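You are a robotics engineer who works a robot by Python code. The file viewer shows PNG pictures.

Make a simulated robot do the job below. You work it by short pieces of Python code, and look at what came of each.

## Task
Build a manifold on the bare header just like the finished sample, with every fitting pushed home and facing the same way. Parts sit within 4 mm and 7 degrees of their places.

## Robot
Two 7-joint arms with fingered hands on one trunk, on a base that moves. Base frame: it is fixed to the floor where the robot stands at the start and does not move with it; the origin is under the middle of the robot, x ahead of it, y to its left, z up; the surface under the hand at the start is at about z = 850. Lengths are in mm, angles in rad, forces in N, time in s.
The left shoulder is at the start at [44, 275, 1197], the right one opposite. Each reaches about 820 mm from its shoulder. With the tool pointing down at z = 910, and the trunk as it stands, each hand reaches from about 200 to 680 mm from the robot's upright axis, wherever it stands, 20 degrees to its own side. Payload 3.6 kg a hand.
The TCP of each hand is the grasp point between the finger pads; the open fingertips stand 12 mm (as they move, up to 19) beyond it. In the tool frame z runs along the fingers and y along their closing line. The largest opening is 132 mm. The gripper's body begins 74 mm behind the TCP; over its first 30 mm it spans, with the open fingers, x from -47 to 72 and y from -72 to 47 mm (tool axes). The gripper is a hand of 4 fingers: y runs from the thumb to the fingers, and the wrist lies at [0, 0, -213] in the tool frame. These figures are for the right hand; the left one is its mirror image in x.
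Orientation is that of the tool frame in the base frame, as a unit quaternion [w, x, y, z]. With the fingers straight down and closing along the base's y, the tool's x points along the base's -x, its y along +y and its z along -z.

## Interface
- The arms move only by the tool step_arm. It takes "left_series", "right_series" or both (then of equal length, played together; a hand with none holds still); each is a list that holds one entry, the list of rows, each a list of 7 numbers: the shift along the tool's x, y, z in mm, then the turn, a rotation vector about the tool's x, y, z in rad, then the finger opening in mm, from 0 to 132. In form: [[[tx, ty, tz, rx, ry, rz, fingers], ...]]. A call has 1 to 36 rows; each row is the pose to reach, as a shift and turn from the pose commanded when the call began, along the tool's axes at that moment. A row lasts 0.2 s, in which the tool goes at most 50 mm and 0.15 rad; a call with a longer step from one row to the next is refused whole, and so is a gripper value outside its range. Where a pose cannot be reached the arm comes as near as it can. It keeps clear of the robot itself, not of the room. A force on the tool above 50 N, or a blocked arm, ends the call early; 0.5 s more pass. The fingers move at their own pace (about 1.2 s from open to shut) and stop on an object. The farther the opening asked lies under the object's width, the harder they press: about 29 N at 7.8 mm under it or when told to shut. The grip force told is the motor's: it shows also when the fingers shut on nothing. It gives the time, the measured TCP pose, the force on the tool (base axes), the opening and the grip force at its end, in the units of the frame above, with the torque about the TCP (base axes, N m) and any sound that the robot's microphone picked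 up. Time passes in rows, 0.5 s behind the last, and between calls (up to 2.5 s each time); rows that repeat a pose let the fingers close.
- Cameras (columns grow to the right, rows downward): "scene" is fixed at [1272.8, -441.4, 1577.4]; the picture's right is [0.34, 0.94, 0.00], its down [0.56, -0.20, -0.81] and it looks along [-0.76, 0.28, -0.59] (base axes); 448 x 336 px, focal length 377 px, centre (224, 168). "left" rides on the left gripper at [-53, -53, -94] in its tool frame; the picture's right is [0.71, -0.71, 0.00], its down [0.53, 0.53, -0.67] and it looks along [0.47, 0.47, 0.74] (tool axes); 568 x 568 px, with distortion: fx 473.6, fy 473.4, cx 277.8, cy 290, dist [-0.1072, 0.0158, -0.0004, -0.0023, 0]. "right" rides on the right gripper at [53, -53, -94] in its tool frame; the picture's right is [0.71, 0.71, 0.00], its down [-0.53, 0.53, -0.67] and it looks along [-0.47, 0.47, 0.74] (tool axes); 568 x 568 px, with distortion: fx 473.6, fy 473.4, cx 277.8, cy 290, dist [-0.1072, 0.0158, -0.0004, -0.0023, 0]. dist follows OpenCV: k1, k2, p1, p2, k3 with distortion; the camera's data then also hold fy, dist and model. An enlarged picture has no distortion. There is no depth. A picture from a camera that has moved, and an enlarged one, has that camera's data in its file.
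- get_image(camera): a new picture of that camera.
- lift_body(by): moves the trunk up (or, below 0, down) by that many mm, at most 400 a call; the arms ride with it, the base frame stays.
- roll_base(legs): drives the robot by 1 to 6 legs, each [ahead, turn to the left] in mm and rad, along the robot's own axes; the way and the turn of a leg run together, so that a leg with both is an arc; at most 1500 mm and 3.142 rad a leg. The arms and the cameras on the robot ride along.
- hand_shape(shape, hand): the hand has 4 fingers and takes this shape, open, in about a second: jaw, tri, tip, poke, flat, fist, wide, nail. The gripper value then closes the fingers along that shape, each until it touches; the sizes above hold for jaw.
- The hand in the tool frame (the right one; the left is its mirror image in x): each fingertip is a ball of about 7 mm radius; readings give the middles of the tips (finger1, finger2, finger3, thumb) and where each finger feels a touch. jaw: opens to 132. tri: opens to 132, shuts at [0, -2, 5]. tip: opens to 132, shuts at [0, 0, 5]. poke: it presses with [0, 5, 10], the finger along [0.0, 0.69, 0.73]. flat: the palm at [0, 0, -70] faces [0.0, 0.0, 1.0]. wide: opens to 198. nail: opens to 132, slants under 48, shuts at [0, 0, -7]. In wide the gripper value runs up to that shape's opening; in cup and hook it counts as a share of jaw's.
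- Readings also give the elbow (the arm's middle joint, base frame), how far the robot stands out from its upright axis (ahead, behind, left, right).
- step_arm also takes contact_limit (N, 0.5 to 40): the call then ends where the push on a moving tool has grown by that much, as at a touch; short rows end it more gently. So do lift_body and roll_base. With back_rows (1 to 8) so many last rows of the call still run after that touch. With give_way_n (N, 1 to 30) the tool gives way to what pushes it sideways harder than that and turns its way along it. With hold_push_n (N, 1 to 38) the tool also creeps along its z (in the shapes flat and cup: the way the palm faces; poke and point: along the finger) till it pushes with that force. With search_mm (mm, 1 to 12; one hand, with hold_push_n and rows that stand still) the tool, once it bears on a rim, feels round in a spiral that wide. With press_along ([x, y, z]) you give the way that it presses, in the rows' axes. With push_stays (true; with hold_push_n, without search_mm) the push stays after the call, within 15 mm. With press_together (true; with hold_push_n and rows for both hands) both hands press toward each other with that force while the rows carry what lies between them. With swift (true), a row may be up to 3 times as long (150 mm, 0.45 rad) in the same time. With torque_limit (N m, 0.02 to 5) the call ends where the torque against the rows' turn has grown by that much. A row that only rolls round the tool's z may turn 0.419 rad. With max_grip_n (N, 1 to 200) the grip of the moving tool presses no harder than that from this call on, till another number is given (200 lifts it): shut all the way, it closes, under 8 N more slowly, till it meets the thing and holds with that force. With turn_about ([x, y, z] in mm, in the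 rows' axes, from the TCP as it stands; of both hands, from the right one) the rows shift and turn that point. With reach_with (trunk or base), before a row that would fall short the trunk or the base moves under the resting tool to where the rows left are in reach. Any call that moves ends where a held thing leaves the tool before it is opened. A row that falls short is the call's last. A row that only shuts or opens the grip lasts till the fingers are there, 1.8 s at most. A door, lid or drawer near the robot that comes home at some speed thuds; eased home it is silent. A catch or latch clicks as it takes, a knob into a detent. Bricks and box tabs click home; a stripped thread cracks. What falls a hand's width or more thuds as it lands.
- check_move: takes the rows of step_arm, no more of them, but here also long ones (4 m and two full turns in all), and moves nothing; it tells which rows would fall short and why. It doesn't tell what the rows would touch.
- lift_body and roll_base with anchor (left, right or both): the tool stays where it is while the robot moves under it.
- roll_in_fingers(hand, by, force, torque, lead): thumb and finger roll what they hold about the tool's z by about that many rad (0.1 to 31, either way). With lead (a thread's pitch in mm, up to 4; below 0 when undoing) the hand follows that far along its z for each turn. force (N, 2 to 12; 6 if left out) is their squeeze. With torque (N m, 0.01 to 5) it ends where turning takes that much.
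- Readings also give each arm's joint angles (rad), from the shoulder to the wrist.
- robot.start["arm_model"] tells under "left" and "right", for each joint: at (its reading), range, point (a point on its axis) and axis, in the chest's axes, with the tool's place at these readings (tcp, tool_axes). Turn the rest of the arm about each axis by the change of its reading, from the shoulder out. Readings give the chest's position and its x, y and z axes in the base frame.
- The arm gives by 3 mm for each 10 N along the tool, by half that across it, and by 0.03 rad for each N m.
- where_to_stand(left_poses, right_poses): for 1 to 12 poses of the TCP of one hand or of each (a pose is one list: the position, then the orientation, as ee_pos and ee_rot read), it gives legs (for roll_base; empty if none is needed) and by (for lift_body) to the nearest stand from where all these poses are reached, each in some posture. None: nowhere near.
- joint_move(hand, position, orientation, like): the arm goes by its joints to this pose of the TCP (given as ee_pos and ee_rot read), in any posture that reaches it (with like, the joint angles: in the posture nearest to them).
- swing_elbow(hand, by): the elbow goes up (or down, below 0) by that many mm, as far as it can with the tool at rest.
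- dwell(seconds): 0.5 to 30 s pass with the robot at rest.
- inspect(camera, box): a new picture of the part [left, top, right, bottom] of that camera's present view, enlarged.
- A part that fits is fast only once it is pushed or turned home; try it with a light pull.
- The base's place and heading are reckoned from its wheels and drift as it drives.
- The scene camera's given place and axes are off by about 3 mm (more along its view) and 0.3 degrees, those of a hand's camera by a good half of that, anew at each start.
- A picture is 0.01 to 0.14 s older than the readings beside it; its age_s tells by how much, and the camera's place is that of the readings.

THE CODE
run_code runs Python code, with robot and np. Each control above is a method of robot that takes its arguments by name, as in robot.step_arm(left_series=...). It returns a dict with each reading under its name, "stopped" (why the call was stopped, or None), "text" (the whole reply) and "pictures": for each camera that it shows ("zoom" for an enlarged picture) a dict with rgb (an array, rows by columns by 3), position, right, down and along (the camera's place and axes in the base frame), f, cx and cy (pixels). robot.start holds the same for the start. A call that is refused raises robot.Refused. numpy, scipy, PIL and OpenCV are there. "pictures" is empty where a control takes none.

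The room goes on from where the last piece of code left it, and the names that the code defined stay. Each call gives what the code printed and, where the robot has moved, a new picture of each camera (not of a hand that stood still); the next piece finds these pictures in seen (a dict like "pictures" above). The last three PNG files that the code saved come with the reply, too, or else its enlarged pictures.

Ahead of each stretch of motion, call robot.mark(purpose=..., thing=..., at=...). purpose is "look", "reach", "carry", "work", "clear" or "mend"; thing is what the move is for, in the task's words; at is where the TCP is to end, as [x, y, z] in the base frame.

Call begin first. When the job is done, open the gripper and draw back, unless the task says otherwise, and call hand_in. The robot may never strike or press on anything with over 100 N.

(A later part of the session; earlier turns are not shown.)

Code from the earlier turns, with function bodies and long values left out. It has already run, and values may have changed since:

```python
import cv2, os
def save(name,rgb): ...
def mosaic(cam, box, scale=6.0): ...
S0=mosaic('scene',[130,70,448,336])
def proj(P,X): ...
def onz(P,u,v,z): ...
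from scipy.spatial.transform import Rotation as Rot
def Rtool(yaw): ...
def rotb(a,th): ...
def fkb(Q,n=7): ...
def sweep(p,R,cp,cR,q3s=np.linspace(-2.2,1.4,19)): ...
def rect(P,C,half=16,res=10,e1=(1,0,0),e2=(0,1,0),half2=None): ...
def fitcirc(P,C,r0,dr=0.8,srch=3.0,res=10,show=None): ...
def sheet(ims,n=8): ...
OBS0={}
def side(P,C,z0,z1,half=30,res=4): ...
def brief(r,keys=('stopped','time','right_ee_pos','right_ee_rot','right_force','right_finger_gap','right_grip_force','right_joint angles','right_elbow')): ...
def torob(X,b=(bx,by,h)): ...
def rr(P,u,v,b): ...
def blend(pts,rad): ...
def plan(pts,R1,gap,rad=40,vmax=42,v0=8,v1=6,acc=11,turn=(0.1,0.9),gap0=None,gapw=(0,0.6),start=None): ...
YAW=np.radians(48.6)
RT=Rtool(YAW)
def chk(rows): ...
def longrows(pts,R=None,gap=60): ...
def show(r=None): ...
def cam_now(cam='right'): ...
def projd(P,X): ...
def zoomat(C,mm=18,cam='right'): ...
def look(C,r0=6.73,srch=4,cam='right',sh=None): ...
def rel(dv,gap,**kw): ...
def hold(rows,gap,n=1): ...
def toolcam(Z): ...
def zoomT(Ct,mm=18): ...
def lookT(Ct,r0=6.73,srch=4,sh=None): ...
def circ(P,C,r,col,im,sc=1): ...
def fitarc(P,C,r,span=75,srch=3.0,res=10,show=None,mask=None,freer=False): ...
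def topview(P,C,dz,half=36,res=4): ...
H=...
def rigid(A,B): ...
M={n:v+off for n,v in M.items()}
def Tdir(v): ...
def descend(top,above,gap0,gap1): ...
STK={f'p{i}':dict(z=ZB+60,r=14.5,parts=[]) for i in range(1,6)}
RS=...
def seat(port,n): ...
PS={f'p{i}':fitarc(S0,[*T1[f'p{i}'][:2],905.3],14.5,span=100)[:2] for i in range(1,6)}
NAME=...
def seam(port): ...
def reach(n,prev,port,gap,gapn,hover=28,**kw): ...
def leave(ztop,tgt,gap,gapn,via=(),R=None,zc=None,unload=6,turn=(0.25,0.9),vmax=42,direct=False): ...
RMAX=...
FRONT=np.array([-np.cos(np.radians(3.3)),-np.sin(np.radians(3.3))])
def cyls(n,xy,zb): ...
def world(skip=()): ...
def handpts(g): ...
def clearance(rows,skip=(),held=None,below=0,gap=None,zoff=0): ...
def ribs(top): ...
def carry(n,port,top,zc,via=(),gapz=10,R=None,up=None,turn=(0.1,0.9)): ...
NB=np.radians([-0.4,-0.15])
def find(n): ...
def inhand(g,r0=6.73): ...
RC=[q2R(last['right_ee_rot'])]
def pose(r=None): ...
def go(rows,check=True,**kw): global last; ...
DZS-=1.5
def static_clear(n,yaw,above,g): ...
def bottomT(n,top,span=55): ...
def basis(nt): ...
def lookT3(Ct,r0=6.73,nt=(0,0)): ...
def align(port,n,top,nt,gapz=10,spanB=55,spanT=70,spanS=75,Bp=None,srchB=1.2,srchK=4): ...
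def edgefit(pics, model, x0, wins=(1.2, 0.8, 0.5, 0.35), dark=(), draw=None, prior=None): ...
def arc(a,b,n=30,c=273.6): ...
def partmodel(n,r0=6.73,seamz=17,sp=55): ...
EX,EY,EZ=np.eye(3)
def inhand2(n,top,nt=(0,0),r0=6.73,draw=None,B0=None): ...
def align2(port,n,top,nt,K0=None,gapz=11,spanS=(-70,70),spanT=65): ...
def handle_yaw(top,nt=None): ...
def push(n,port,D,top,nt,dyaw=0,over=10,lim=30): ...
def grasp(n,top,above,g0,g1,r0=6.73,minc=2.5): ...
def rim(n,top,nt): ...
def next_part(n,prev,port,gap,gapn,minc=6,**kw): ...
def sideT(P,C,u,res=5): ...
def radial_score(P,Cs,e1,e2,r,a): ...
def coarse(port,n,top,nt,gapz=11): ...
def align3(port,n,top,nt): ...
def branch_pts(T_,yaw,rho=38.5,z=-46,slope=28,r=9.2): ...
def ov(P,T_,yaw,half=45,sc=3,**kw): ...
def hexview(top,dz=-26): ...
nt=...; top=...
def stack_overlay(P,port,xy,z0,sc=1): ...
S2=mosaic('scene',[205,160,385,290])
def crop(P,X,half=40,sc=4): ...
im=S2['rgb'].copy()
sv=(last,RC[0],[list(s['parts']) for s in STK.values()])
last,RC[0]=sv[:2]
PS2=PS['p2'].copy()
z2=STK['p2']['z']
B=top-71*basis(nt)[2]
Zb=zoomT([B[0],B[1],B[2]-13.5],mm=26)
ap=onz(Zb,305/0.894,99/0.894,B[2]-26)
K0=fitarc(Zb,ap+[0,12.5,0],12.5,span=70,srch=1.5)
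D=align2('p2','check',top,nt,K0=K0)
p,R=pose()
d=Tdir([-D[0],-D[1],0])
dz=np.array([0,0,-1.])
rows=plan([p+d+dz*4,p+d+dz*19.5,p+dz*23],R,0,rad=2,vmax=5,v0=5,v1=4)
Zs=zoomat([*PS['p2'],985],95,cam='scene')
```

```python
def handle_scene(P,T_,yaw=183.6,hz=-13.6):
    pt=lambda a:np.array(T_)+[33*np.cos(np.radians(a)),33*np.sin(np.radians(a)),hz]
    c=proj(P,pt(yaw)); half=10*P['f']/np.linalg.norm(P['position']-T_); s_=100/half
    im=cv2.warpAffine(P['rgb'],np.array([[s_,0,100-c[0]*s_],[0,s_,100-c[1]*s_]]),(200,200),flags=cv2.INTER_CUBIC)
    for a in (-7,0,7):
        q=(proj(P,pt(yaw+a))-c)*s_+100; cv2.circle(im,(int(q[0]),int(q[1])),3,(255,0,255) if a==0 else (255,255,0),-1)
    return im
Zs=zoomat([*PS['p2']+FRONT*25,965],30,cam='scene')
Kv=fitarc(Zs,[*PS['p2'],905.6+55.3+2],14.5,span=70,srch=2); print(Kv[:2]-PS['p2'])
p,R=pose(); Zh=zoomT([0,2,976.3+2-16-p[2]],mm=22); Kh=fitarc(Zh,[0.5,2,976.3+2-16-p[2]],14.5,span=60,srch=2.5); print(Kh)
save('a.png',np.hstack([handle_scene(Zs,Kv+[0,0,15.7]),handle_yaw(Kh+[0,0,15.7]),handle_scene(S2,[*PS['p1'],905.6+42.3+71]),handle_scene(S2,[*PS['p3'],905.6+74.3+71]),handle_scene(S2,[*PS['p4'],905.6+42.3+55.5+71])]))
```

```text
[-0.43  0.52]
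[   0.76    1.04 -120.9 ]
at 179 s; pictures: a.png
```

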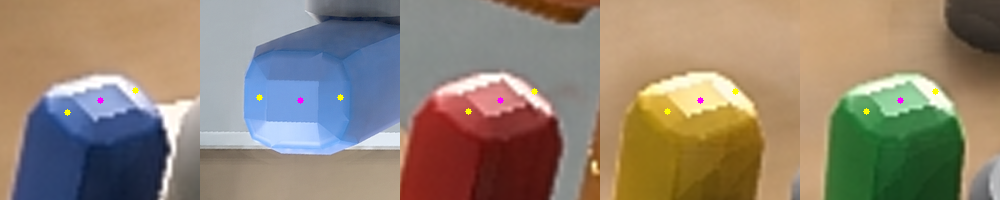

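```python
robot.mark(purpose='work',thing='push the brass hex fitting and the stack under it home on port 2',at=[729,9,1074])
go([[0,0,z,0,0,0,0] for z in (5,10,15,19)],contact_limit=28); show()
Zs=zoomat([*PS['p2'],975],95,cam='scene'); Z1=zoomat([*PS['p2'],925],30,cam='scene')
save('a.png',np.hstack([stack_overlay(Zs,'p2',PS['p2'],905.6,2)[:,200:700],np.vstack([cv2.resize(seam('p2'),(336,336)),cv2.resize(crop(Z1,[*PS['p2'],905],half=50,sc=3),(336,336))])]))
```

```text
t 180.6 pos [ 730.7    9.1 1074.2] rot err [ 0.34 -0.48 -0.03] F [-0.7, -2.4, 19.6] T [-0.05, 0.02, 0.01] gap 31.6 grip 29.1 q [0.511, 1.532, -0.866, 1.368, 1.651, -1.196, -1.403] elbow [563.4, -205.7, 1387.3] stopped None
    right_fingertips: [[20.3, 0.3, 4.2], [-0.4, 23.1, 3.8], [-20.7, 0.5, 4.5], [-0.1, -19.2, 3.9]] | right_touch: [[17.3, -1.2, 4.2], [-1.5, 18.9, 4.0], [-18.0, 1.3, 5.0], [1.6, -17.1, 4.2]] | right joints allow a turn about the tool's z of: [4.363, -1.571] | heard: snap
at 181 s; pictures: scene, right, a.png
```

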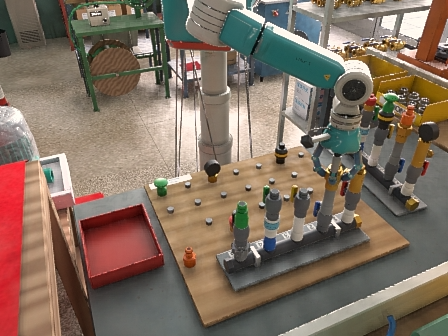

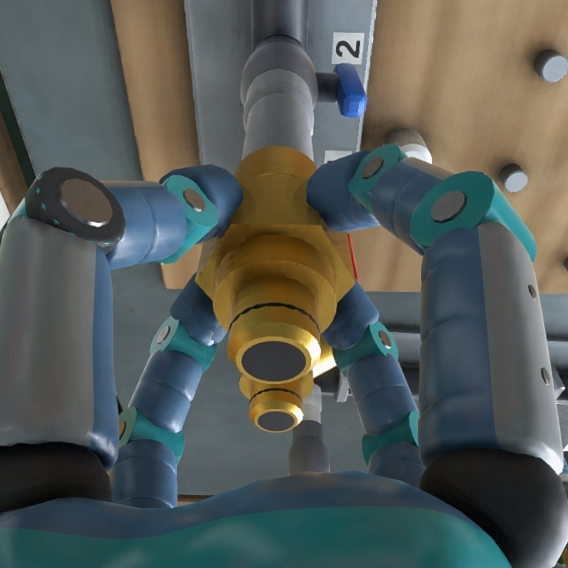

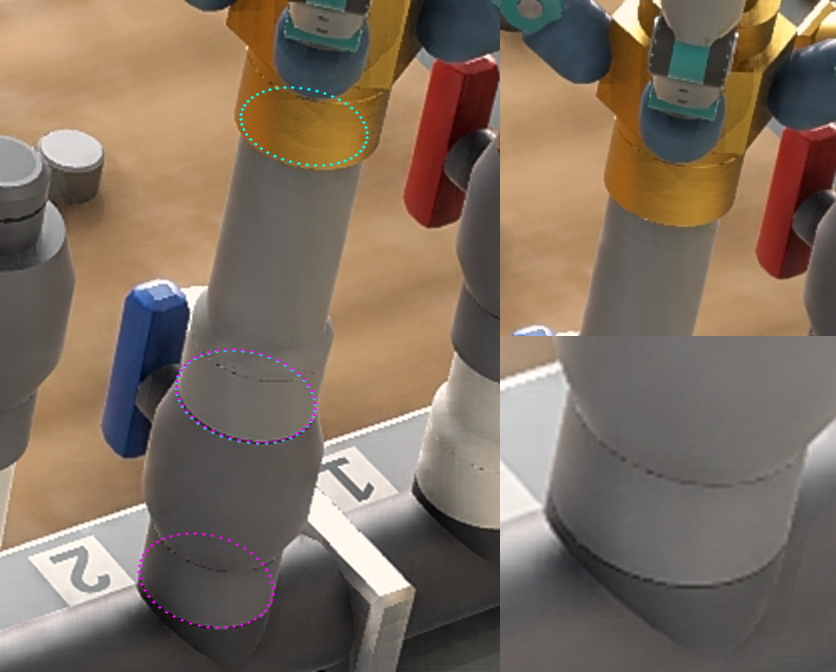

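```python
robot.mark(purpose='work',thing='light pull on the stack on port 2',at=[730,9,1076])
go([[0,0,-7,0,0,0,0],[0,0,-13,0,0,0,0]]); show()
Zs=zoomat([*PS['p2'],975],95,cam='scene'); Z1=zoomat([*PS['p2'],925],30,cam='scene')
save('a.png',np.hstack([stack_overlay(Zs,'p2',PS['p2'],905.6,2)[:,200:700],np.vstack([cv2.resize(seam('p2'),(336,336)),cv2.resize(crop(Z1,[*PS['p2'],905],half=50,sc=3),(336,336))])]))
```

```text
t 181.3 pos [ 729.7    7.6 1076.4] rot err [-0.05  0.1   0.07] F [-1.6, -0.7, 0.9] T [-0.04, -0.02, 0.01] gap 31.7 grip 29.2 q [0.513, 1.539, -0.862, 1.377, 1.656, -1.206, -1.401] elbow [561.4, -206.2, 1388.9] stopped None
    right_fingertips: [[20.3, 0.3, 4.2], [-0.7, 22.4, 3.6], [-20.7, 0.5, 4.5], [-0.1, -19.2, 3.9]] | right_touch: [[17.9, -0.8, 4.6], [-0.9, 18.6, 4.1], [-17.5, 1.0, 3.8], [0.6, -17.4, 5.0]] | right joints allow a turn about the tool's z of: [4.363, -1.571]
at 181 s; pictures: scene, left, a.png
```

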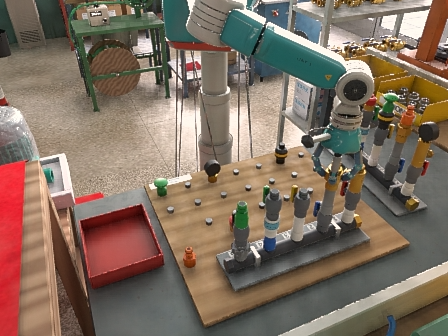

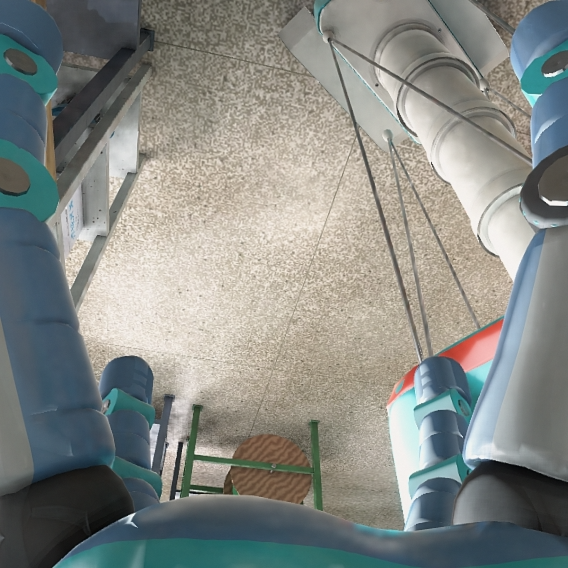

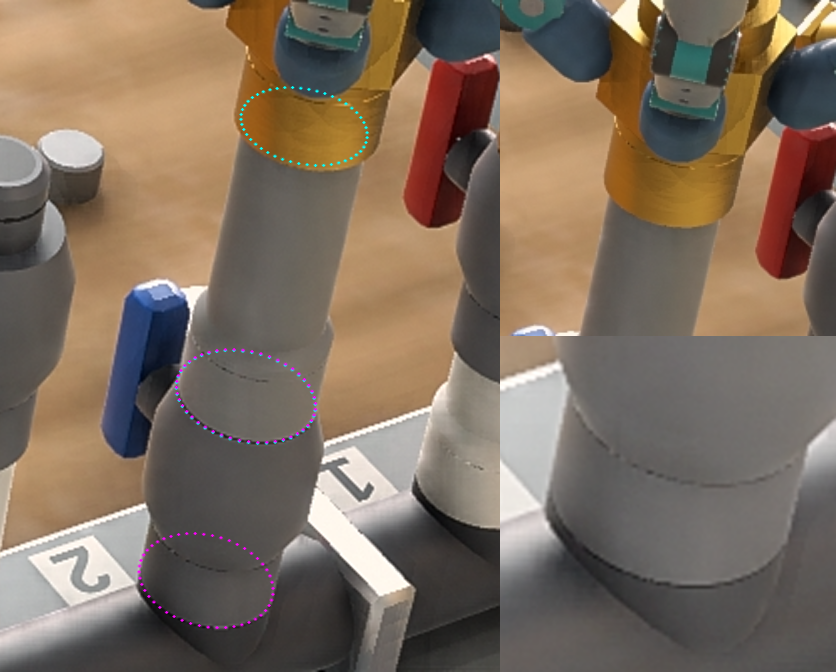

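```python
go([[0,0,-4,0,0,0,0]]); show()
Z1=zoomat([*PS['p2'],925],30,cam='scene'); Z2=zoomat([*PS['p2'],961],30,cam='scene')
save('a.png',np.hstack([cv2.resize(seam('p2'),(300,300)),crop(Z2,[*PS['p2'],958],half=50,sc=3),crop(Z1,[*PS['p2'],905],half=50,sc=3)]))
```

```text
t 181.8 pos [ 729.2    7.4 1076.8] rot err [-0.15  0.06  0.07] F [1.0, -0.9, -6.8] T [0.01, -0.04, 0.02] gap 31.6 grip 28.9 q [0.511, 1.545, -0.862, 1.384, 1.656, -1.206, -1.398] elbow [562.1, -206.0, 1390.7] stopped None
    right_fingertips: [[20.3, 0.3, 4.2], [-0.7, 22.4, 3.6], [-20.7, 0.5, 4.5], [-0.1, -19.2, 3.9]] | right_touch: [[17.5, -1.3, 3.4], [-0.8, 18.9, 3.4], [-17.7, 1.4, 4.9], [0.9, -17.6, 4.2]] | right joints allow a turn about the tool's z of: [4.363, -1.571]
at 182 s; pictures: scene, a.png
```

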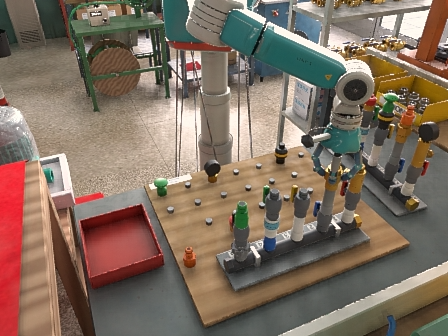

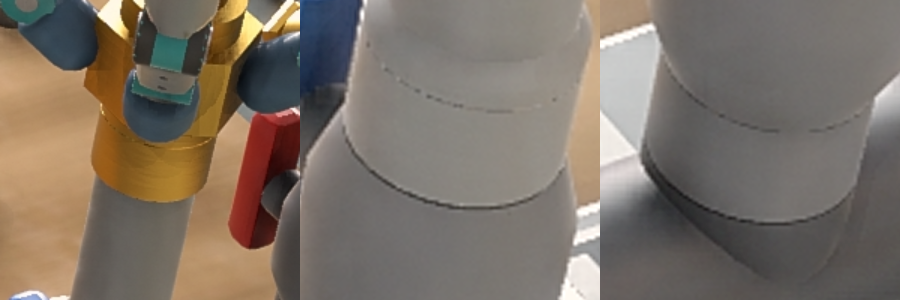

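```python
def next_part(n,prev,port,gap,gapn,minc=8,exit_xy=None,zmin=0,**kw):
    if prev not in STK[port]['parts']: seat(port,prev)
    u=float(np.clip(last['right_force'][2]*0.62,0,15)); z1=max(STK[port]['z']+42,zmin)
    if exit_xy is None:
        d=M[n]-M[port]; exit_xy=M[port]+d*(95/abs(d[0]))
    rows=reach(n,prev,port,gap,gapn,unload=u,zc=z1,via=[(*exit_xy,z1)]+kw.pop('via',[]),**kw); c=clearance(rows,zoff=-u,skip=(port,)); c2=clearance(rows,zoff=-u)
    if c<=minc or c2<3: raise RuntimeError('too close')
    go(rows); show()
next_part('reg','check','p2',58,60); top,e=find('reg'); save('a.png',seam('p2'))
```

```text
clearance [('reg', (26.7, 16.0)), ('strainer.branch', (29.5, 0.0)), ('strainer', (34.9, 0.0)), ('vyellow', (39.1, 0.0))]
clearance [('check', (5.3, 0.0)), ('glong', (24.1, 1.0)), ('reg', (26.7, 16.0)), ('strainer.branch', (29.5, 0.0))]
t 187.0 pos [385.3  76.1 960.9] rot err [-0.15  0.06  0.07] F [0.3, 0.2, 0.2] T [-0.02, -0.01, 0.01] gap 60.2 grip 0.2 q [0.435, 1.1, -1.096, 2.203, 0.853, -1.356, -0.176] elbow [541.6, -154.4, 1255.5] stopped None
    right_fingertips: [[35.4, 0.6, 5.0], [-0.5, 36.3, 5.7], [-35.1, 0.1, 4.5], [0.3, -36.5, 5.2]] | right joints allow a turn about the tool's z of: [4.538, -3.665]
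reg expected [  0.54   0.05 -28.9 ] seen [  2.05 -11.76 -11.24] tilt [-2.24 -4.38] 0.06
at 187 s; pictures: scene, right, a.png
```

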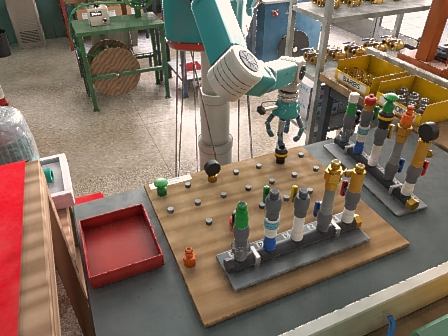

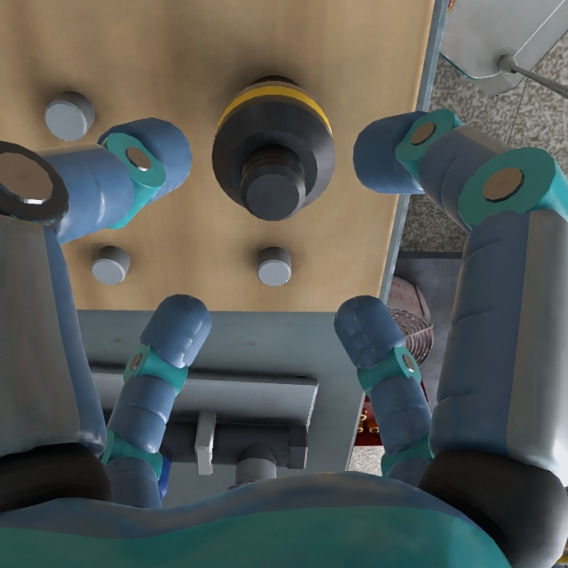

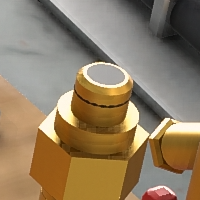

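```python
sh=[]; X,e=lookT([1,0,-29],r0=7.93,srch=4,sh=sh); top,nt,e=lookT3(X,7.93); print(top,np.degrees(nt),e)
Z=zoomT(top-[0,0,30],mm=30); im=Z['rgb'].copy()
circ(Z,top,7.93,(255,0,255),im); circ(Z,top-[0,0,16],14.5,(0,255,255),im); circ(Z,top-[0,0,28],21,(0,255,0),im); circ(Z,top-[0,0,71],14.5,(255,0,0),im)
Cr=onz(S0,*OBS0['S','reg'],932)
save('a.png',np.hstack([(255*(im/255.)**0.7).astype(np.uint8),cv2.resize(side(S0,Cr,850,950,half=32,res=5),(365,568))]))
```

```text
[  1.53  -0.25 -30.44] [-0.76 -4.81] 0.059466092192614894
at 187 s; pictures: a.png
```

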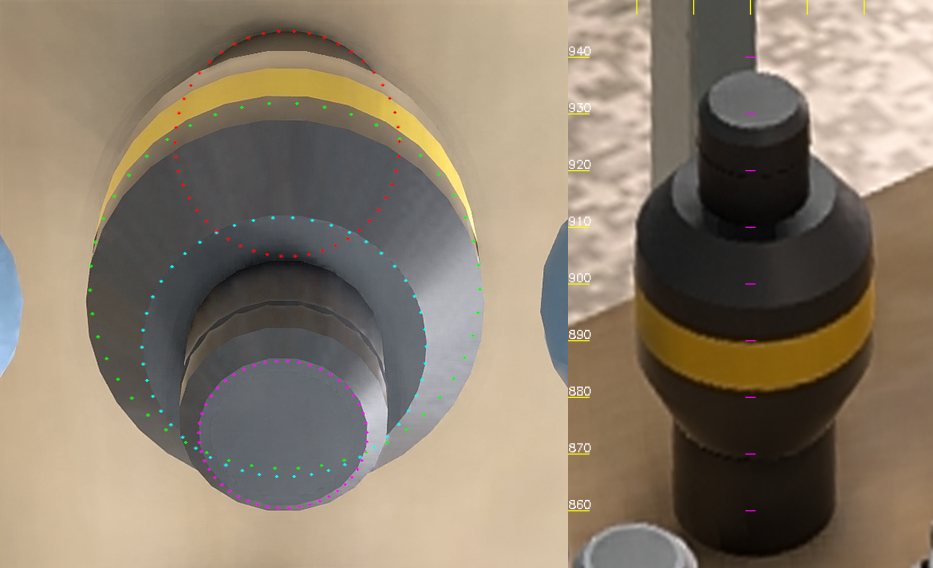

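```python
def inhand_model(n,top,nt,circles,wins=(1.2,1.0,0.8,0.5,0.35),draw=None,dark=()):
    Za=zoomT(top-[0,0,8],mm=20); Zb=zoomT([1,1,top[2]-H[n]-3],mm=26)
    def m(x):
        e1,e2,nn=basis(x[3:5]/H[n]); return [(i,x[:3]-d*nn,e1,e2,r,arc(*a)) for i,d,r,a in circles]
    x,e=edgefit([Za,Zb],m,np.r_[top,np.array(nt)*H[n]],draw=draw,wins=wins,dark=dark)
    print('in hand',x[:3],'lean',np.degrees(x[3:]/H[n]-NB),round(e,3)); return x[:3],x[3:]/H[n]
CREG=[(0,0,7.95,(0,354,60)),(0,16,14.5,(-85,85,40)),(1,71,14.5,(-50,50,30))]
t0,n0=inhand_model('reg',top,NB,CREG[:2]+[(1,71,14.5,(-35,35,30))])
rows=descend(t0-[0.2,0,0],28,60,54); go(rows); show()
dr=[]; top,nt=inhand_model('reg',np.array([0.3,1.3,28.3]),NB,CREG,draw=dr,wins=(2,1.5,1.0,0.8,0.5,0.35)); save('b.png',cv2.resize((255*(np.hstack(dr)/255.)**0.6).astype(np.uint8),None,fx=.7,fy=.7,interpolation=cv2.INTER_AREA))
```

```text
in hand [  1.51  -0.24 -30.95] lean [0.52 0.07] 0.021
t 189.6 pos [386.9  75.8 905.4] rot err [-0.05  0.1   0.07] F [-0.9, -0.3, 0.4] T [0.01, 0.03, 0.01] gap 37.4 grip 20.5 q [0.384, 1.016, -1.15, 2.033, 0.764, -1.251, -0.23] elbow [526.6, -155.6, 1231.1] stopped None
    right_fingertips: [[23.6, 0.0, 5.3], [-0.4, 25.3, 3.8], [-23.8, 0.5, 4.8], [0.2, -24.4, 4.8]] | right_touch: [[21.3, 0.3, 4.8], [0.4, 21.4, 4.3], [-21.3, 0.1, 4.4], [-0.1, -19.8, 5.1]] | right joints allow a turn about the tool's z of: [4.538, -3.84]
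in hand [ 1.1   1.7  27.24] lean [0.25 0.56] 0.052
at 190 s; pictures: scene, right, b.png
```

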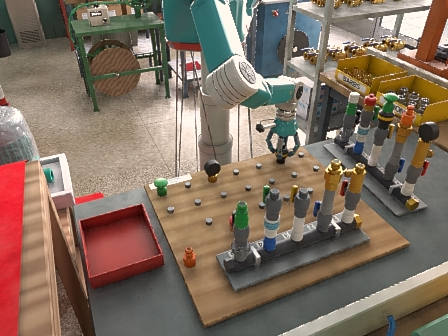

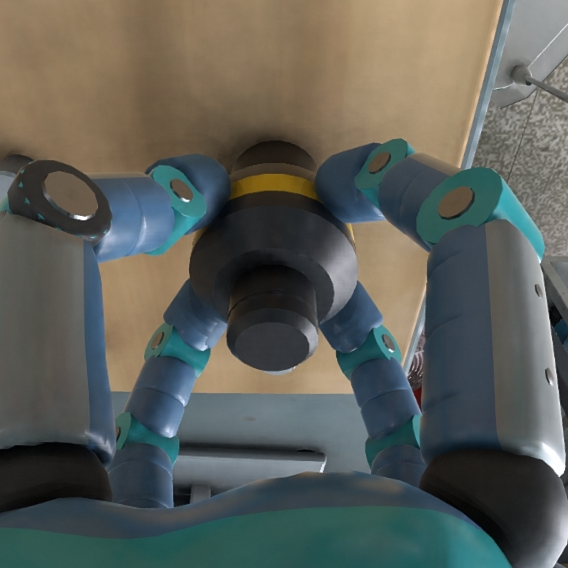

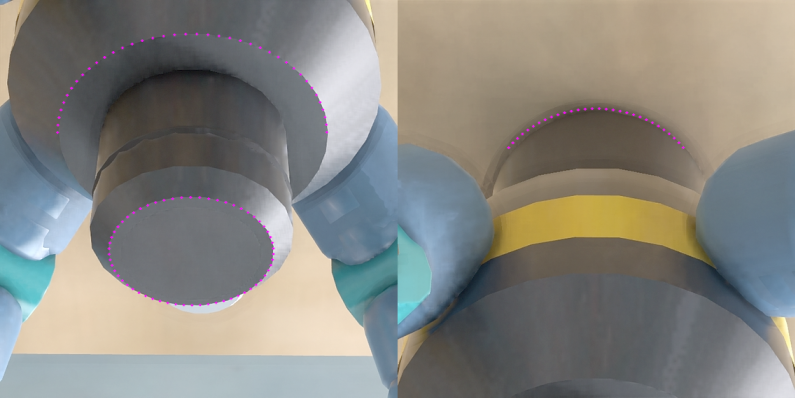

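```python
rows,c=carry('reg','p3',rim('reg',top,nt),1126,up=985,via=[(610,-62,1120)],gapz=12)
if c>8:
    go(rows); show(); top,nt=inhand_model('reg',top,nt,CREG); D=align3('p3','reg',top,nt)
```

```text
clearance [('vyellow', (13.7, 17.0)), ('vyellow.handle', (27.2, 17.0)), ('check', (29.8, 17.0)), ('vgreen', (36.3, 17.0))]
t 193.5 pos [ 731.1  -66.6 1103.5] rot err [0.06 0.15 0.07] F [-0.1, 0.0, -0.7] T [-0.01, -0.01, 0.03] gap 37.4 grip 20.2 q [0.379, 1.782, -0.906, 1.475, 1.876, -1.075, -1.55] elbow [543.9, -245.2, 1448.8] stopped None
    right_fingertips: [[23.6, 0.0, 5.3], [-0.4, 25.3, 3.8], [-23.8, 0.5, 4.8], [0.2, -24.4, 4.8]] | right_touch: [[20.8, 0.1, 5.2], [0.6, 21.2, 3.7], [-21.1, -0.2, 4.5], [-0.3, -19.8, 4.4]] | right joints allow a turn about the tool's z of: [4.538, -1.396]
in hand [ 1.14  1.61 27.05] lean [0.49 0.17] 0.028
coarse [-1.  -0.6 27.8] 0.89 0.98
D [-0.95 -0.62 27.89] K2 off [-0.07 -0.12] 0.053
at 193 s; pictures: scene, right, a.png
```

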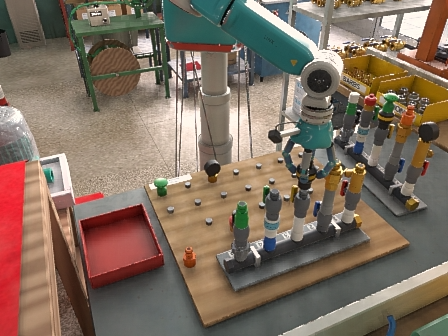

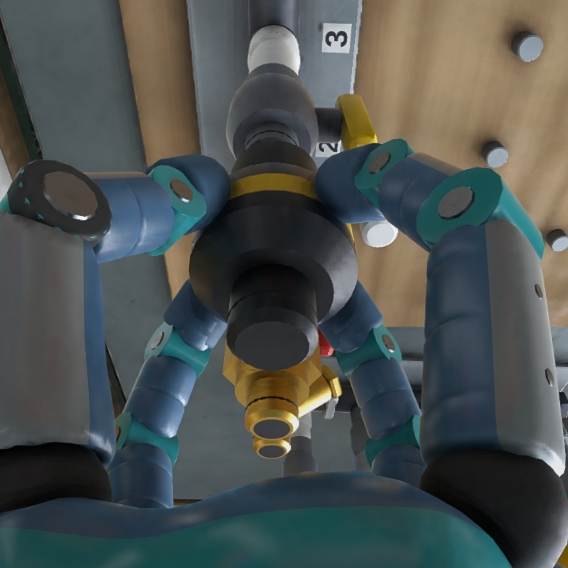

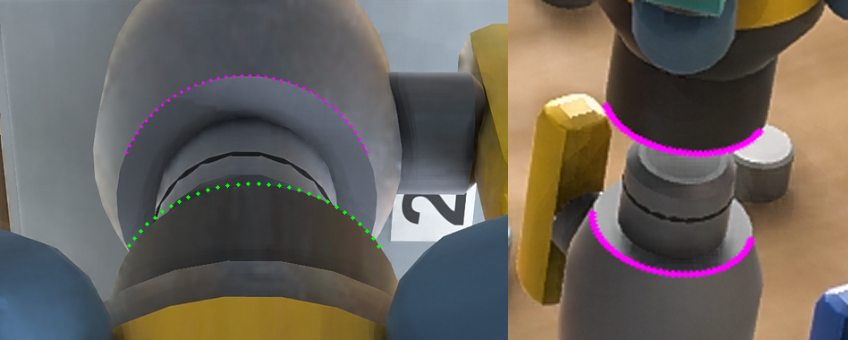

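```python
ok=push('reg','p3',D,top,nt,over=11); s_=seam('p3')
if ok: seat('p3','reg')
p,R=pose(); Cw=np.r_[PS['p3'],p[2]+DZS]; Zf=zoomat(Cw+[0,0,150],130,cam='scene'); d=Cw[:2]-Zf['position'][:2]; d/=np.linalg.norm(d); e1=np.array([d[1],-d[0],0])
im=rect(Zf,Cw+[0,0,130],100,2,e1,(0,0,-1),half2=150).copy()
for x in range(-100,101,20): cv2.line(im,((100+x)*2,0),((100+x)*2,600),(255,255,0) if x==0 else (200,200,200),1)
for z in range(-20,281,20): y=(280-z)*2; cv2.line(im,(0,y),(400,y),(200,200,200),1); cv2.putText(im,str(z),(0,y-2),0,0.4,(255,0,0),1)
save('a.png',np.hstack([im[:600,:400],cv2.resize(s_,(600,600))[:,100:500]]))
```

```text
t 195.6 pos [ 733.8  -66.5 1075.8] rot err [ 0.32 -0.99 -0.03] F [-0.7, -1.0, 16.8] T [-0.05, 0.03, -0.01] gap 37.6 grip 28.8 q [0.358, 1.726, -0.918, 1.45, 1.826, -1.019, -1.534] elbow [549.5, -242.7, 1430.2] stopped None
    right_fingertips: [[23.6, 0.7, 4.0], [0.4, 23.7, 4.1], [-23.5, -0.4, 4.4], [0.0, -22.9, 3.9]] | right_touch: [[20.9, -0.2, 3.9], [0.5, 21.0, 4.2], [-21.2, 0.2, 4.1], [0.4, -20.1, 4.3]] | right joints allow a turn about the tool's z of: [4.538, -1.396] | heard: snap
at 196 s; pictures: scene, right, a.png
```

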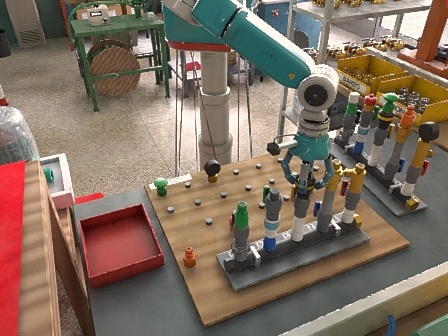

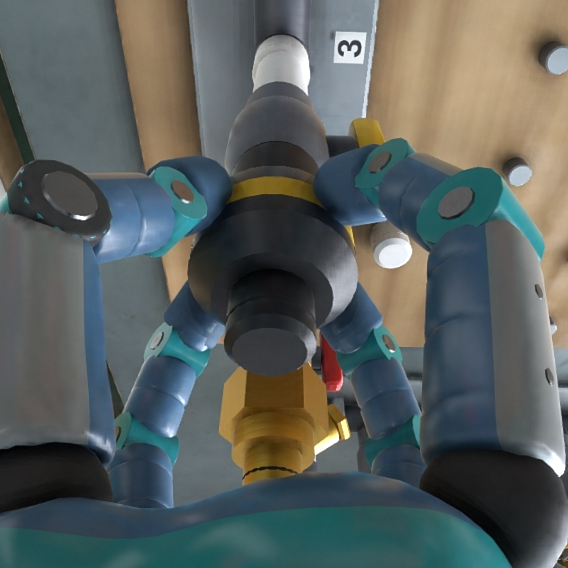

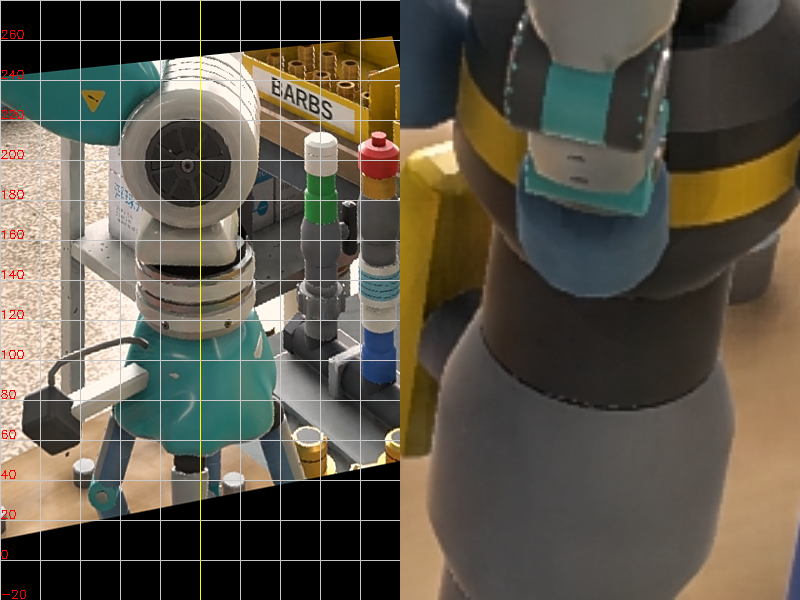

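```python
def cyls(n,xy,zb):
    zt=zb+H[n]; c=[]
    if n in RS: c+=[(n,xy,RMAX[n],zb,zt-16),(n,xy,10,zb,zt)]
    elif n=='vent': c+=[(n,xy,17,zb,zt-8),(n,xy,6,zb,zt)]
    elif n=='orange': c+=[(n,xy,16,zb,zt-18),(n,xy,9,zb,zt)]
    elif n=='gauge':
        v=np.array([-FRONT[1],FRONT[0]]); c+=[(n,xy,14.5,zb,zb+20),(n,xy,12.5,zb,zt)]+[(n,xy+s_*v*11,12.5,zb+26,zt-3) for s_ in (-1,1)]
    elif n=='spr': c+=[(n,xy,14.5,zb,zt),(n,xy,20,zt-14,zt)]
    else: c+=[(n,xy,RMAX[n],zb,zt)]
    if n[0]=='v' and n!='vent': c.append((n+'.handle',xy+FRONT*33,7,zt-58,zt-14))
    if n=='strainer': c+=[(n+'.branch',xy+FRONT*22,9,zb+22,zb+45),(n+'.branch',xy+FRONT*35,11,zb+13,zb+38)]
    return c
_hp=handpts
def handpts(g):
    pts=[r_ for r_ in _hp(g) if not (r_[3]==10)]
    for t in np.arange(0,6.28,0.3):
        for h_,r_ in ((82,35),(97,35),(112,30),(130,25),(150,25),(170,32),(190,42),(215,44),(240,42)): pts.append([r_*np.cos(t),r_*np.sin(t),-h_,10])
    return np.array(pts)
RT0=Rtool(YAW); C00=np.array([0.3,1.1])
RT=Rot.from_rotvec(np.radians(-10)*np.array([FRONT[1],-FRONT[0],0])).as_matrix()@RT0; print(RT[:,2]); C0=C00+[0.87,0]
u=float(last['right_force'][2]*0.62); z1=STK['p3']['z']+42
rows=reach('cap','reg','p3',60,48,unload=u,zc=z1,via=[(640,-50,z1),(590,45,1030)],hover=26,direct=True,turn=(0.25,0.75))
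c=clearance(rows,zoff=-u,skip=('p3',)); clearance(rows,zoff=-u); print(len(rows),chk(rows))
```

```text
[ 0.17  0.01 -0.98]
clearance [('strainer.branch', (14.4, 15.0)), ('cap', (15.4, 15.0)), ('vblue.handle', (16.0, 15.0)), ('vred.handle', (17.8, 15.0))]
clearance [('reg', (6.6, 1.0)), ('strainer.branch', (14.4, 15.0)), ('cap', (15.4, 15.0)), ('vblue.handle', (16.0, 15.0))]
15 every row is in reach
at 196 s; pictures: scene
```

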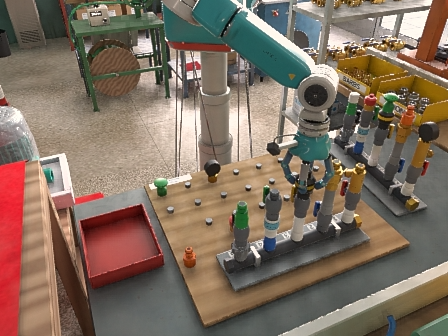

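```python
RT=Rot.from_rotvec(np.radians(-13)*np.array([FRONT[1],-FRONT[0],0])).as_matrix()@RT0; C0=C00+[1.1,0]
rows=reach('cap','reg','p3',60,46,unload=u,zc=z1,via=[(635,-52,z1),(585,52,1020)],hover=24,direct=True,turn=(0.25,0.7),vmax=38)
c=clearance(rows,zoff=-u,skip=('p3',))
if c>12:
    go(rows); show(); top,e=find('cap')
    Z=zoomT(top-[0,0,12],mm=26); im=Z['rgb'].copy(); circ(Z,top,11,(255,0,255),im); circ(Z,top-[0,0,28],14.5,(255,0,0),im); circ(Z,top-[0,0,3.5],14.5,(0,255,0),im)
    save('a.png',cv2.resize(im,(400,400),interpolation=cv2.INTER_AREA))
```

```text
clearance [('cap', (12.5, 16.0)), ('vblue.handle', (18.3, 16.0)), ('strainer.branch', (19.8, 16.0)), ('vgreen.handle', (22.4, 0.0))]
t 199.1 pos [637.6  71.4 914.6] rot err [-0.27  0.22 -0.04] F [0.5, 0.9, 0.5] T [0.01, 0.01, 0.03] gap 47.3 grip 0.1 q [0.435, 1.19, -1.016, 1.532, 0.951, -1.004, -0.763] elbow [548.8, -168.6, 1288.7] stopped None
    right_fingertips: [[29.8, 0.4, 5.2], [-0.5, 29.8, 5.1], [-29.0, 0.4, 4.8], [-0.1, -30.1, 5.0]] | right joints allow a turn about the tool's z of: [6.109, -2.443]
cap expected [  2.81   0.55 -25.6 ] seen [  3.41   1.63 -26.51] tilt [-0.11 -0.3 ] 0.018
at 199 s; pictures: scene, right, a.png
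```

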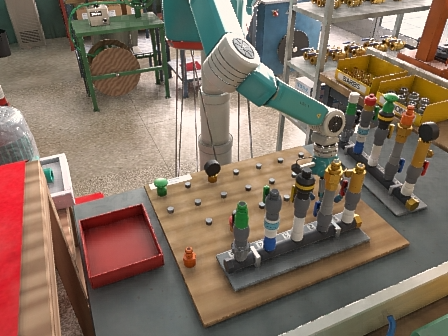

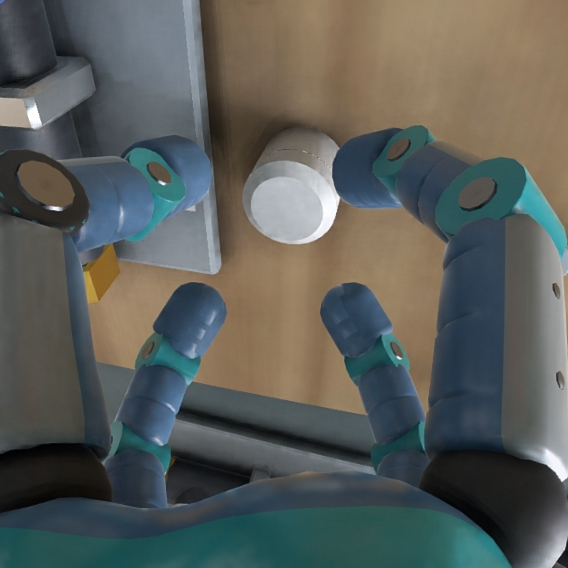

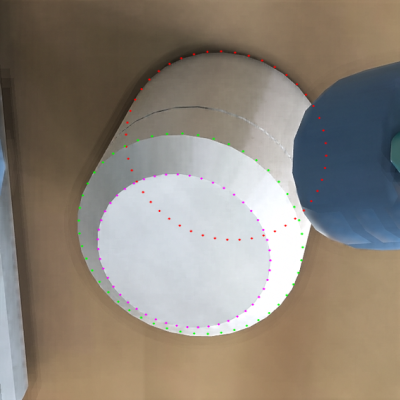

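```python
rows=descend(top-[0.8,0,0],6,46,42); c=clearance(rows[:-1],skip=('cap',))
go(rows); show()
CCAP=[(0,0,11,(0,354,60)),(0,3.5,14.5,(-35,35,30)),(1,28,14.5,(-30,30,30))]
X,e=lookT([1.4,1.1,6.5],r0=11); X,n0,e=lookT3(X,11); print(X,np.degrees(n0),e)
dr=[]; top,nt=inhand_model('cap',X,n0,CCAP,draw=dr); save('b.png',cv2.resize(np.hstack(dr),None,fx=.7,fy=.7,interpolation=cv2.INTER_AREA))
```

```text
clearance [('vblue.handle', (19.4, 1.0)), ('strainer.branch', (20.5, 0.0)), ('vred.handle', (22.2, 3.0)), ('vblue', (34.6, 1.0))]
t 201.5 pos [638.3  72.3 881.6] rot err [-0.11  0.16 -0.12] F [0.5, 0.9, -0.5] T [0.03, 0.01, -0.01] gap 25.3 grip 29.1 q [0.424, 1.11, -1.037, 1.415, 0.92, -0.948, -0.789] elbow [539.5, -158.4, 1263.2] stopped None
    right_fingertips: [[18.1, -0.6, 3.8], [0.2, 17.9, 4.8], [-16.3, 0.2, 4.1], [-0.4, -16.5, 3.5]] | right_touch: [[15.0, 0.3, 5.8], [-0.5, 15.2, 5.6], [-13.4, -0.2, 4.3], [-0.5, -14.3, 2.6]] | right joints allow a turn about the tool's z of: [5.934, -2.443]
[0.57 1.96 8.66] [-5.6  -0.49] 0.03751605100894917
in hand [0.52 1.94 8.87] lean [-5.2   0.87] 0.073
at 202 s; pictures: scene, right, b.png
```

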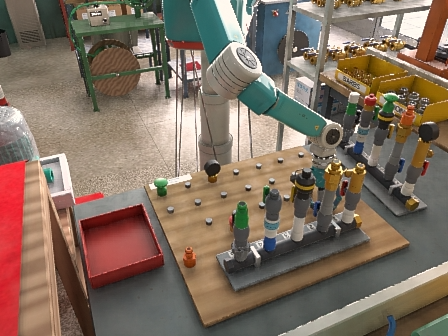

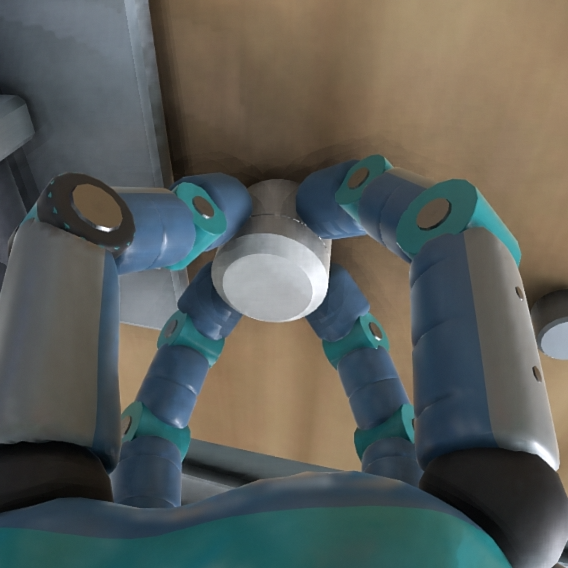

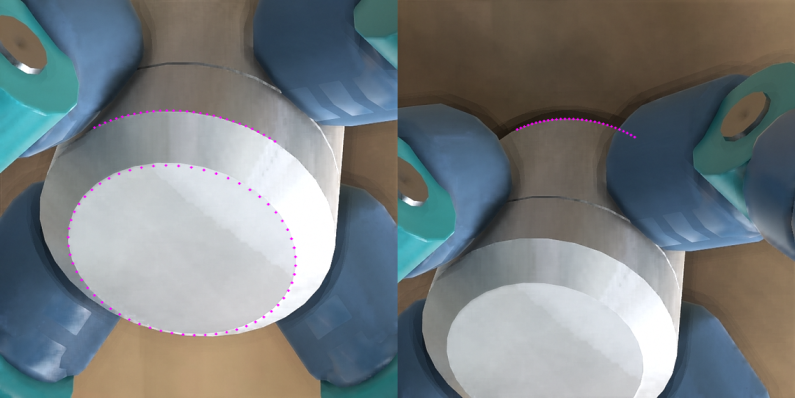

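```python
def carry2(n,port,top,nt,pts,gapz=13,zc=None,turn=(0.3,0.9),R=None,rad=None):
    # end with the part upright over the stack
    p,Rn=pose(); Rb=RT if R is None else R; ax=Rb@RT.T@basis(nt-NB)[2]; w=np.cross(ax,EZ)
    Re=Rot.from_rotvec(w if np.linalg.norm(w)>0.015 else w*0).as_matrix()@Rb
    B=top-H[n]*basis(nt)[2]; Bw=Re@RT.T@B; tgt=np.r_[M[port]+[0,0.8],STK[port]['z']+gapz]-Bw
    robot.mark(purpose='carry',thing=f'{NAME[n]} to port {port[1]}',at=[float(x) for x in (tgt-[0,0,gapz+16]).round(0)])
    pts=[[p[0],p[1],pts[0]],*pts[1:],[tgt[0],tgt[1],tgt[2]+20],tgt]
    rows=plan(pts,Re,0,rad=rad or [min(50,pts[0][2]-p[2]-20)]+[70]*(len(pts)-3)+[35],v0=7,acc=9,turn=turn)
    c=clearance(rows,skip=(n,),held=n,below=-B[2],gap=last['right_finger_gap']); return rows,c
rows,c=carry2('cap','p5',top,nt,[925,(585,45,1020),(630,-200,1118)],turn=(0.4,0.9))
if c>8:
    go(rows); show()
    # carry on in a frame that is upright at the present hand pose
    Rn=pose()[1]; Cv=Rn@RT.T; top=Cv@top; n3=Cv@basis(nt)[2]; nt=n3[:2]/n3[2]; RT=Rn.copy()
    X,e=lookT(top,r0=11); X,n0,e=lookT3(X,11); print(X,np.degrees(n0),e)
    CCAP=[(0,0,11,(0,354,60)),(0,3.5,14.5,(-35,35,30)),(1,28,14.5,(-22,14,30))]
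    dr=[]; top,nt=inhand_model('cap',X,n0,CCAP,draw=dr); save('b.png',cv2.resize(np.hstack(dr),None,fx=.7,fy=.7,interpolation=cv2.INTER_AREA))
    D=align3('p5','cap',top,nt)
```

```text
clearance [('green', (12.1, 17.0)), ('strainer.branch', (20.5, 2.0)), ('vred.handle', (22.5, 0.0)), ('vblue.handle', (30.6, 1.4))]
t 205.4 pos [ 742.6 -218.6 1097.2] rot err [0.74 5.22 0.03] F [0.1, -0.3, -0.2] T [-0.01, 0.02, 0.0] gap 25.3 grip 29.1 q [0.429, 2.037, -1.466, 1.536, 2.297, -0.595, -2.035] elbow [511.9, -275.6, 1509.7] stopped None
    right_fingertips: [[18.1, -0.6, 3.8], [0.2, 17.9, 4.8], [-16.3, 0.2, 4.1], [-0.4, -16.5, 3.5]] | right_touch: [[15.4, 0.5, 4.9], [0.5, 15.7, 5.7], [-14.2, -0.3, 3.4], [0.2, -13.9, 3.7]] | right joints allow a turn about the tool's z of: [5.061, -0.873]
[0.89 1.8  8.63] [-2.37 -1.39] 0.040036910129840564
in hand [0.87 1.82 8.77] lean [-1.89  0.02] 0.071
coarse [ 1.4 -2.2 29.8] 0.92 0.79
D [ 1.41 -2.12 29.77] K2 off [-0.35 -0.35] 0.079
at 205 s; pictures: scene, right, b.png, a.png
```

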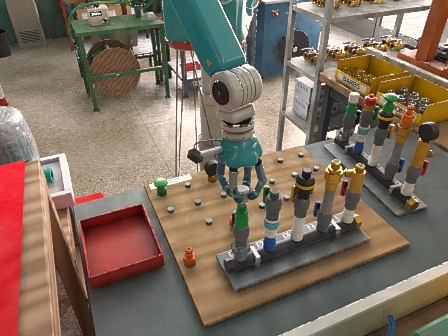

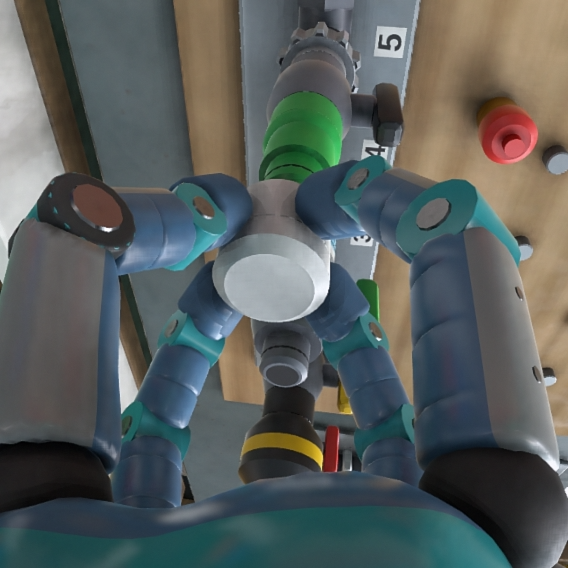

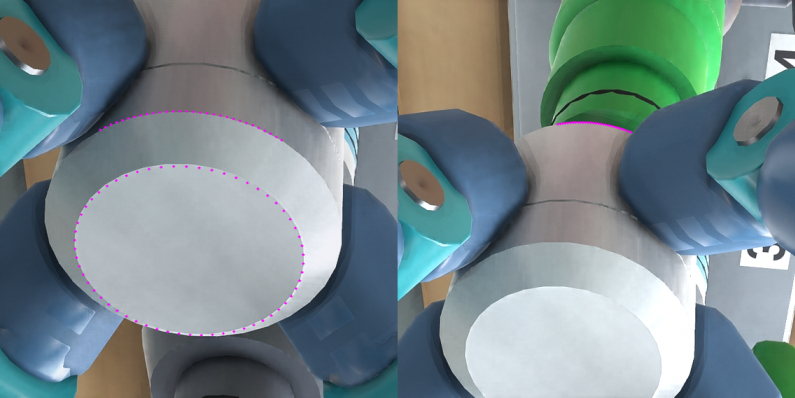

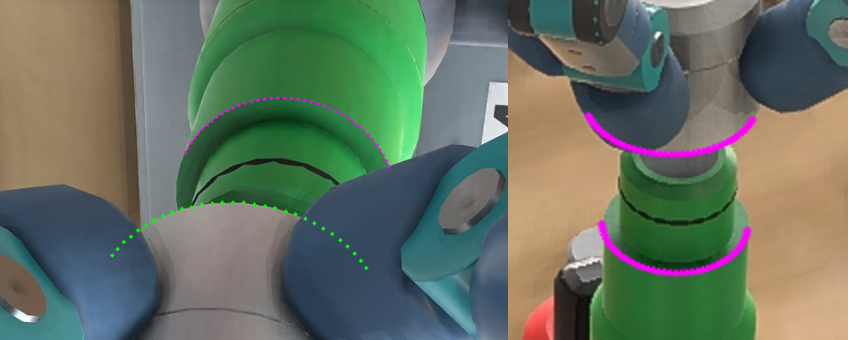

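```python
ok=push('cap','p5',D,top,nt,over=11); save('a.png',seam('p5'))
if ok:
    RT=RT0.copy(); C0=C00.copy()
    next_part('vent','cap','p5',50,52,exit_xy=(622,-180),direct=True,zmin=1122,turn=(0.15,0.6)); top,e=find('vent')
    Z=zoomT(top-[0,0,20],mm=28); im=Z['rgb'].copy(); circ(Z,top,6,(255,0,255),im); circ(Z,top-[0,0,48],14.5,(255,255,255),im); circ(Z,top-[0,0,13],17,(0,255,0),im); circ(Z,top-[0,0,27],17,(0,255,255),im); circ(Z,top-[0,0,7],11,(0,0,255),im)
    save('b.png',cv2.resize(im,(450,450),interpolation=cv2.INTER_AREA))
```

```text
t 207.6 pos [ 741.4 -214.9 1065.1] rot err [ 0.04  1.21 -0.31] F [-0.4, -0.9, 20.9] T [-0.06, 0.11, 0.02] gap 26.0 grip 29.3 q [0.415, 1.948, -1.478, 1.47, 2.309, -0.579, -2.046] elbow [527.9, -267.7, 1485.3] stopped None
    right_fingertips: [[18.1, -0.6, 3.8], [0.2, 17.9, 4.8], [-16.3, 0.2, 4.1], [-0.4, -16.5, 3.5]] | right_touch: [[14.9, -0.3, 4.6], [1.1, 15.1, 4.5], [-13.8, 0.2, 4.3], [0.3, -14.2, 2.8]] | right joints allow a turn about the tool's z of: [5.061, -0.873] | heard: snap
clearance [('vgreen.handle', (23.3, 0.0)), ('vgreen', (25.2, 0.0)), ('vent', (25.8, 13.0)), ('filter', (44.8, 0.0))]
clearance [('cap', (7.5, 2.2)), ('green', (8.7, 0.0)), ('vgreen.handle', (23.3, 0.0)), ('vblack', (23.5, 0.0))]
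t 210.6 pos [ 615.2 -177.7  940.9] rot err [-0.04  0.36 -0.19] F [-0.1, 0.4, -0.8] T [-0.01, -0.01, -0.01] gap 52.9 grip 0.2 q [0.197, 1.733, -1.361, 1.73, 1.634, -0.398, -1.314] elbow [539.6, -265.5, 1420.8] stopped None
    right_fingertips: [[32.3, -0.3, 4.7], [0.3, 32.6, 5.2], [-32.3, -0.6, 5.0], [-0.2, -32.1, 5.5]] | right joints allow a turn about the tool's z of: [4.189, -1.571]
vent expected [  3.93   1.62 -31.89] seen [  4.19   0.9  -31.94] tilt [-0.3   0.57] 0.018
at 211 s; pictures: scene, right, a.png, b.png
```

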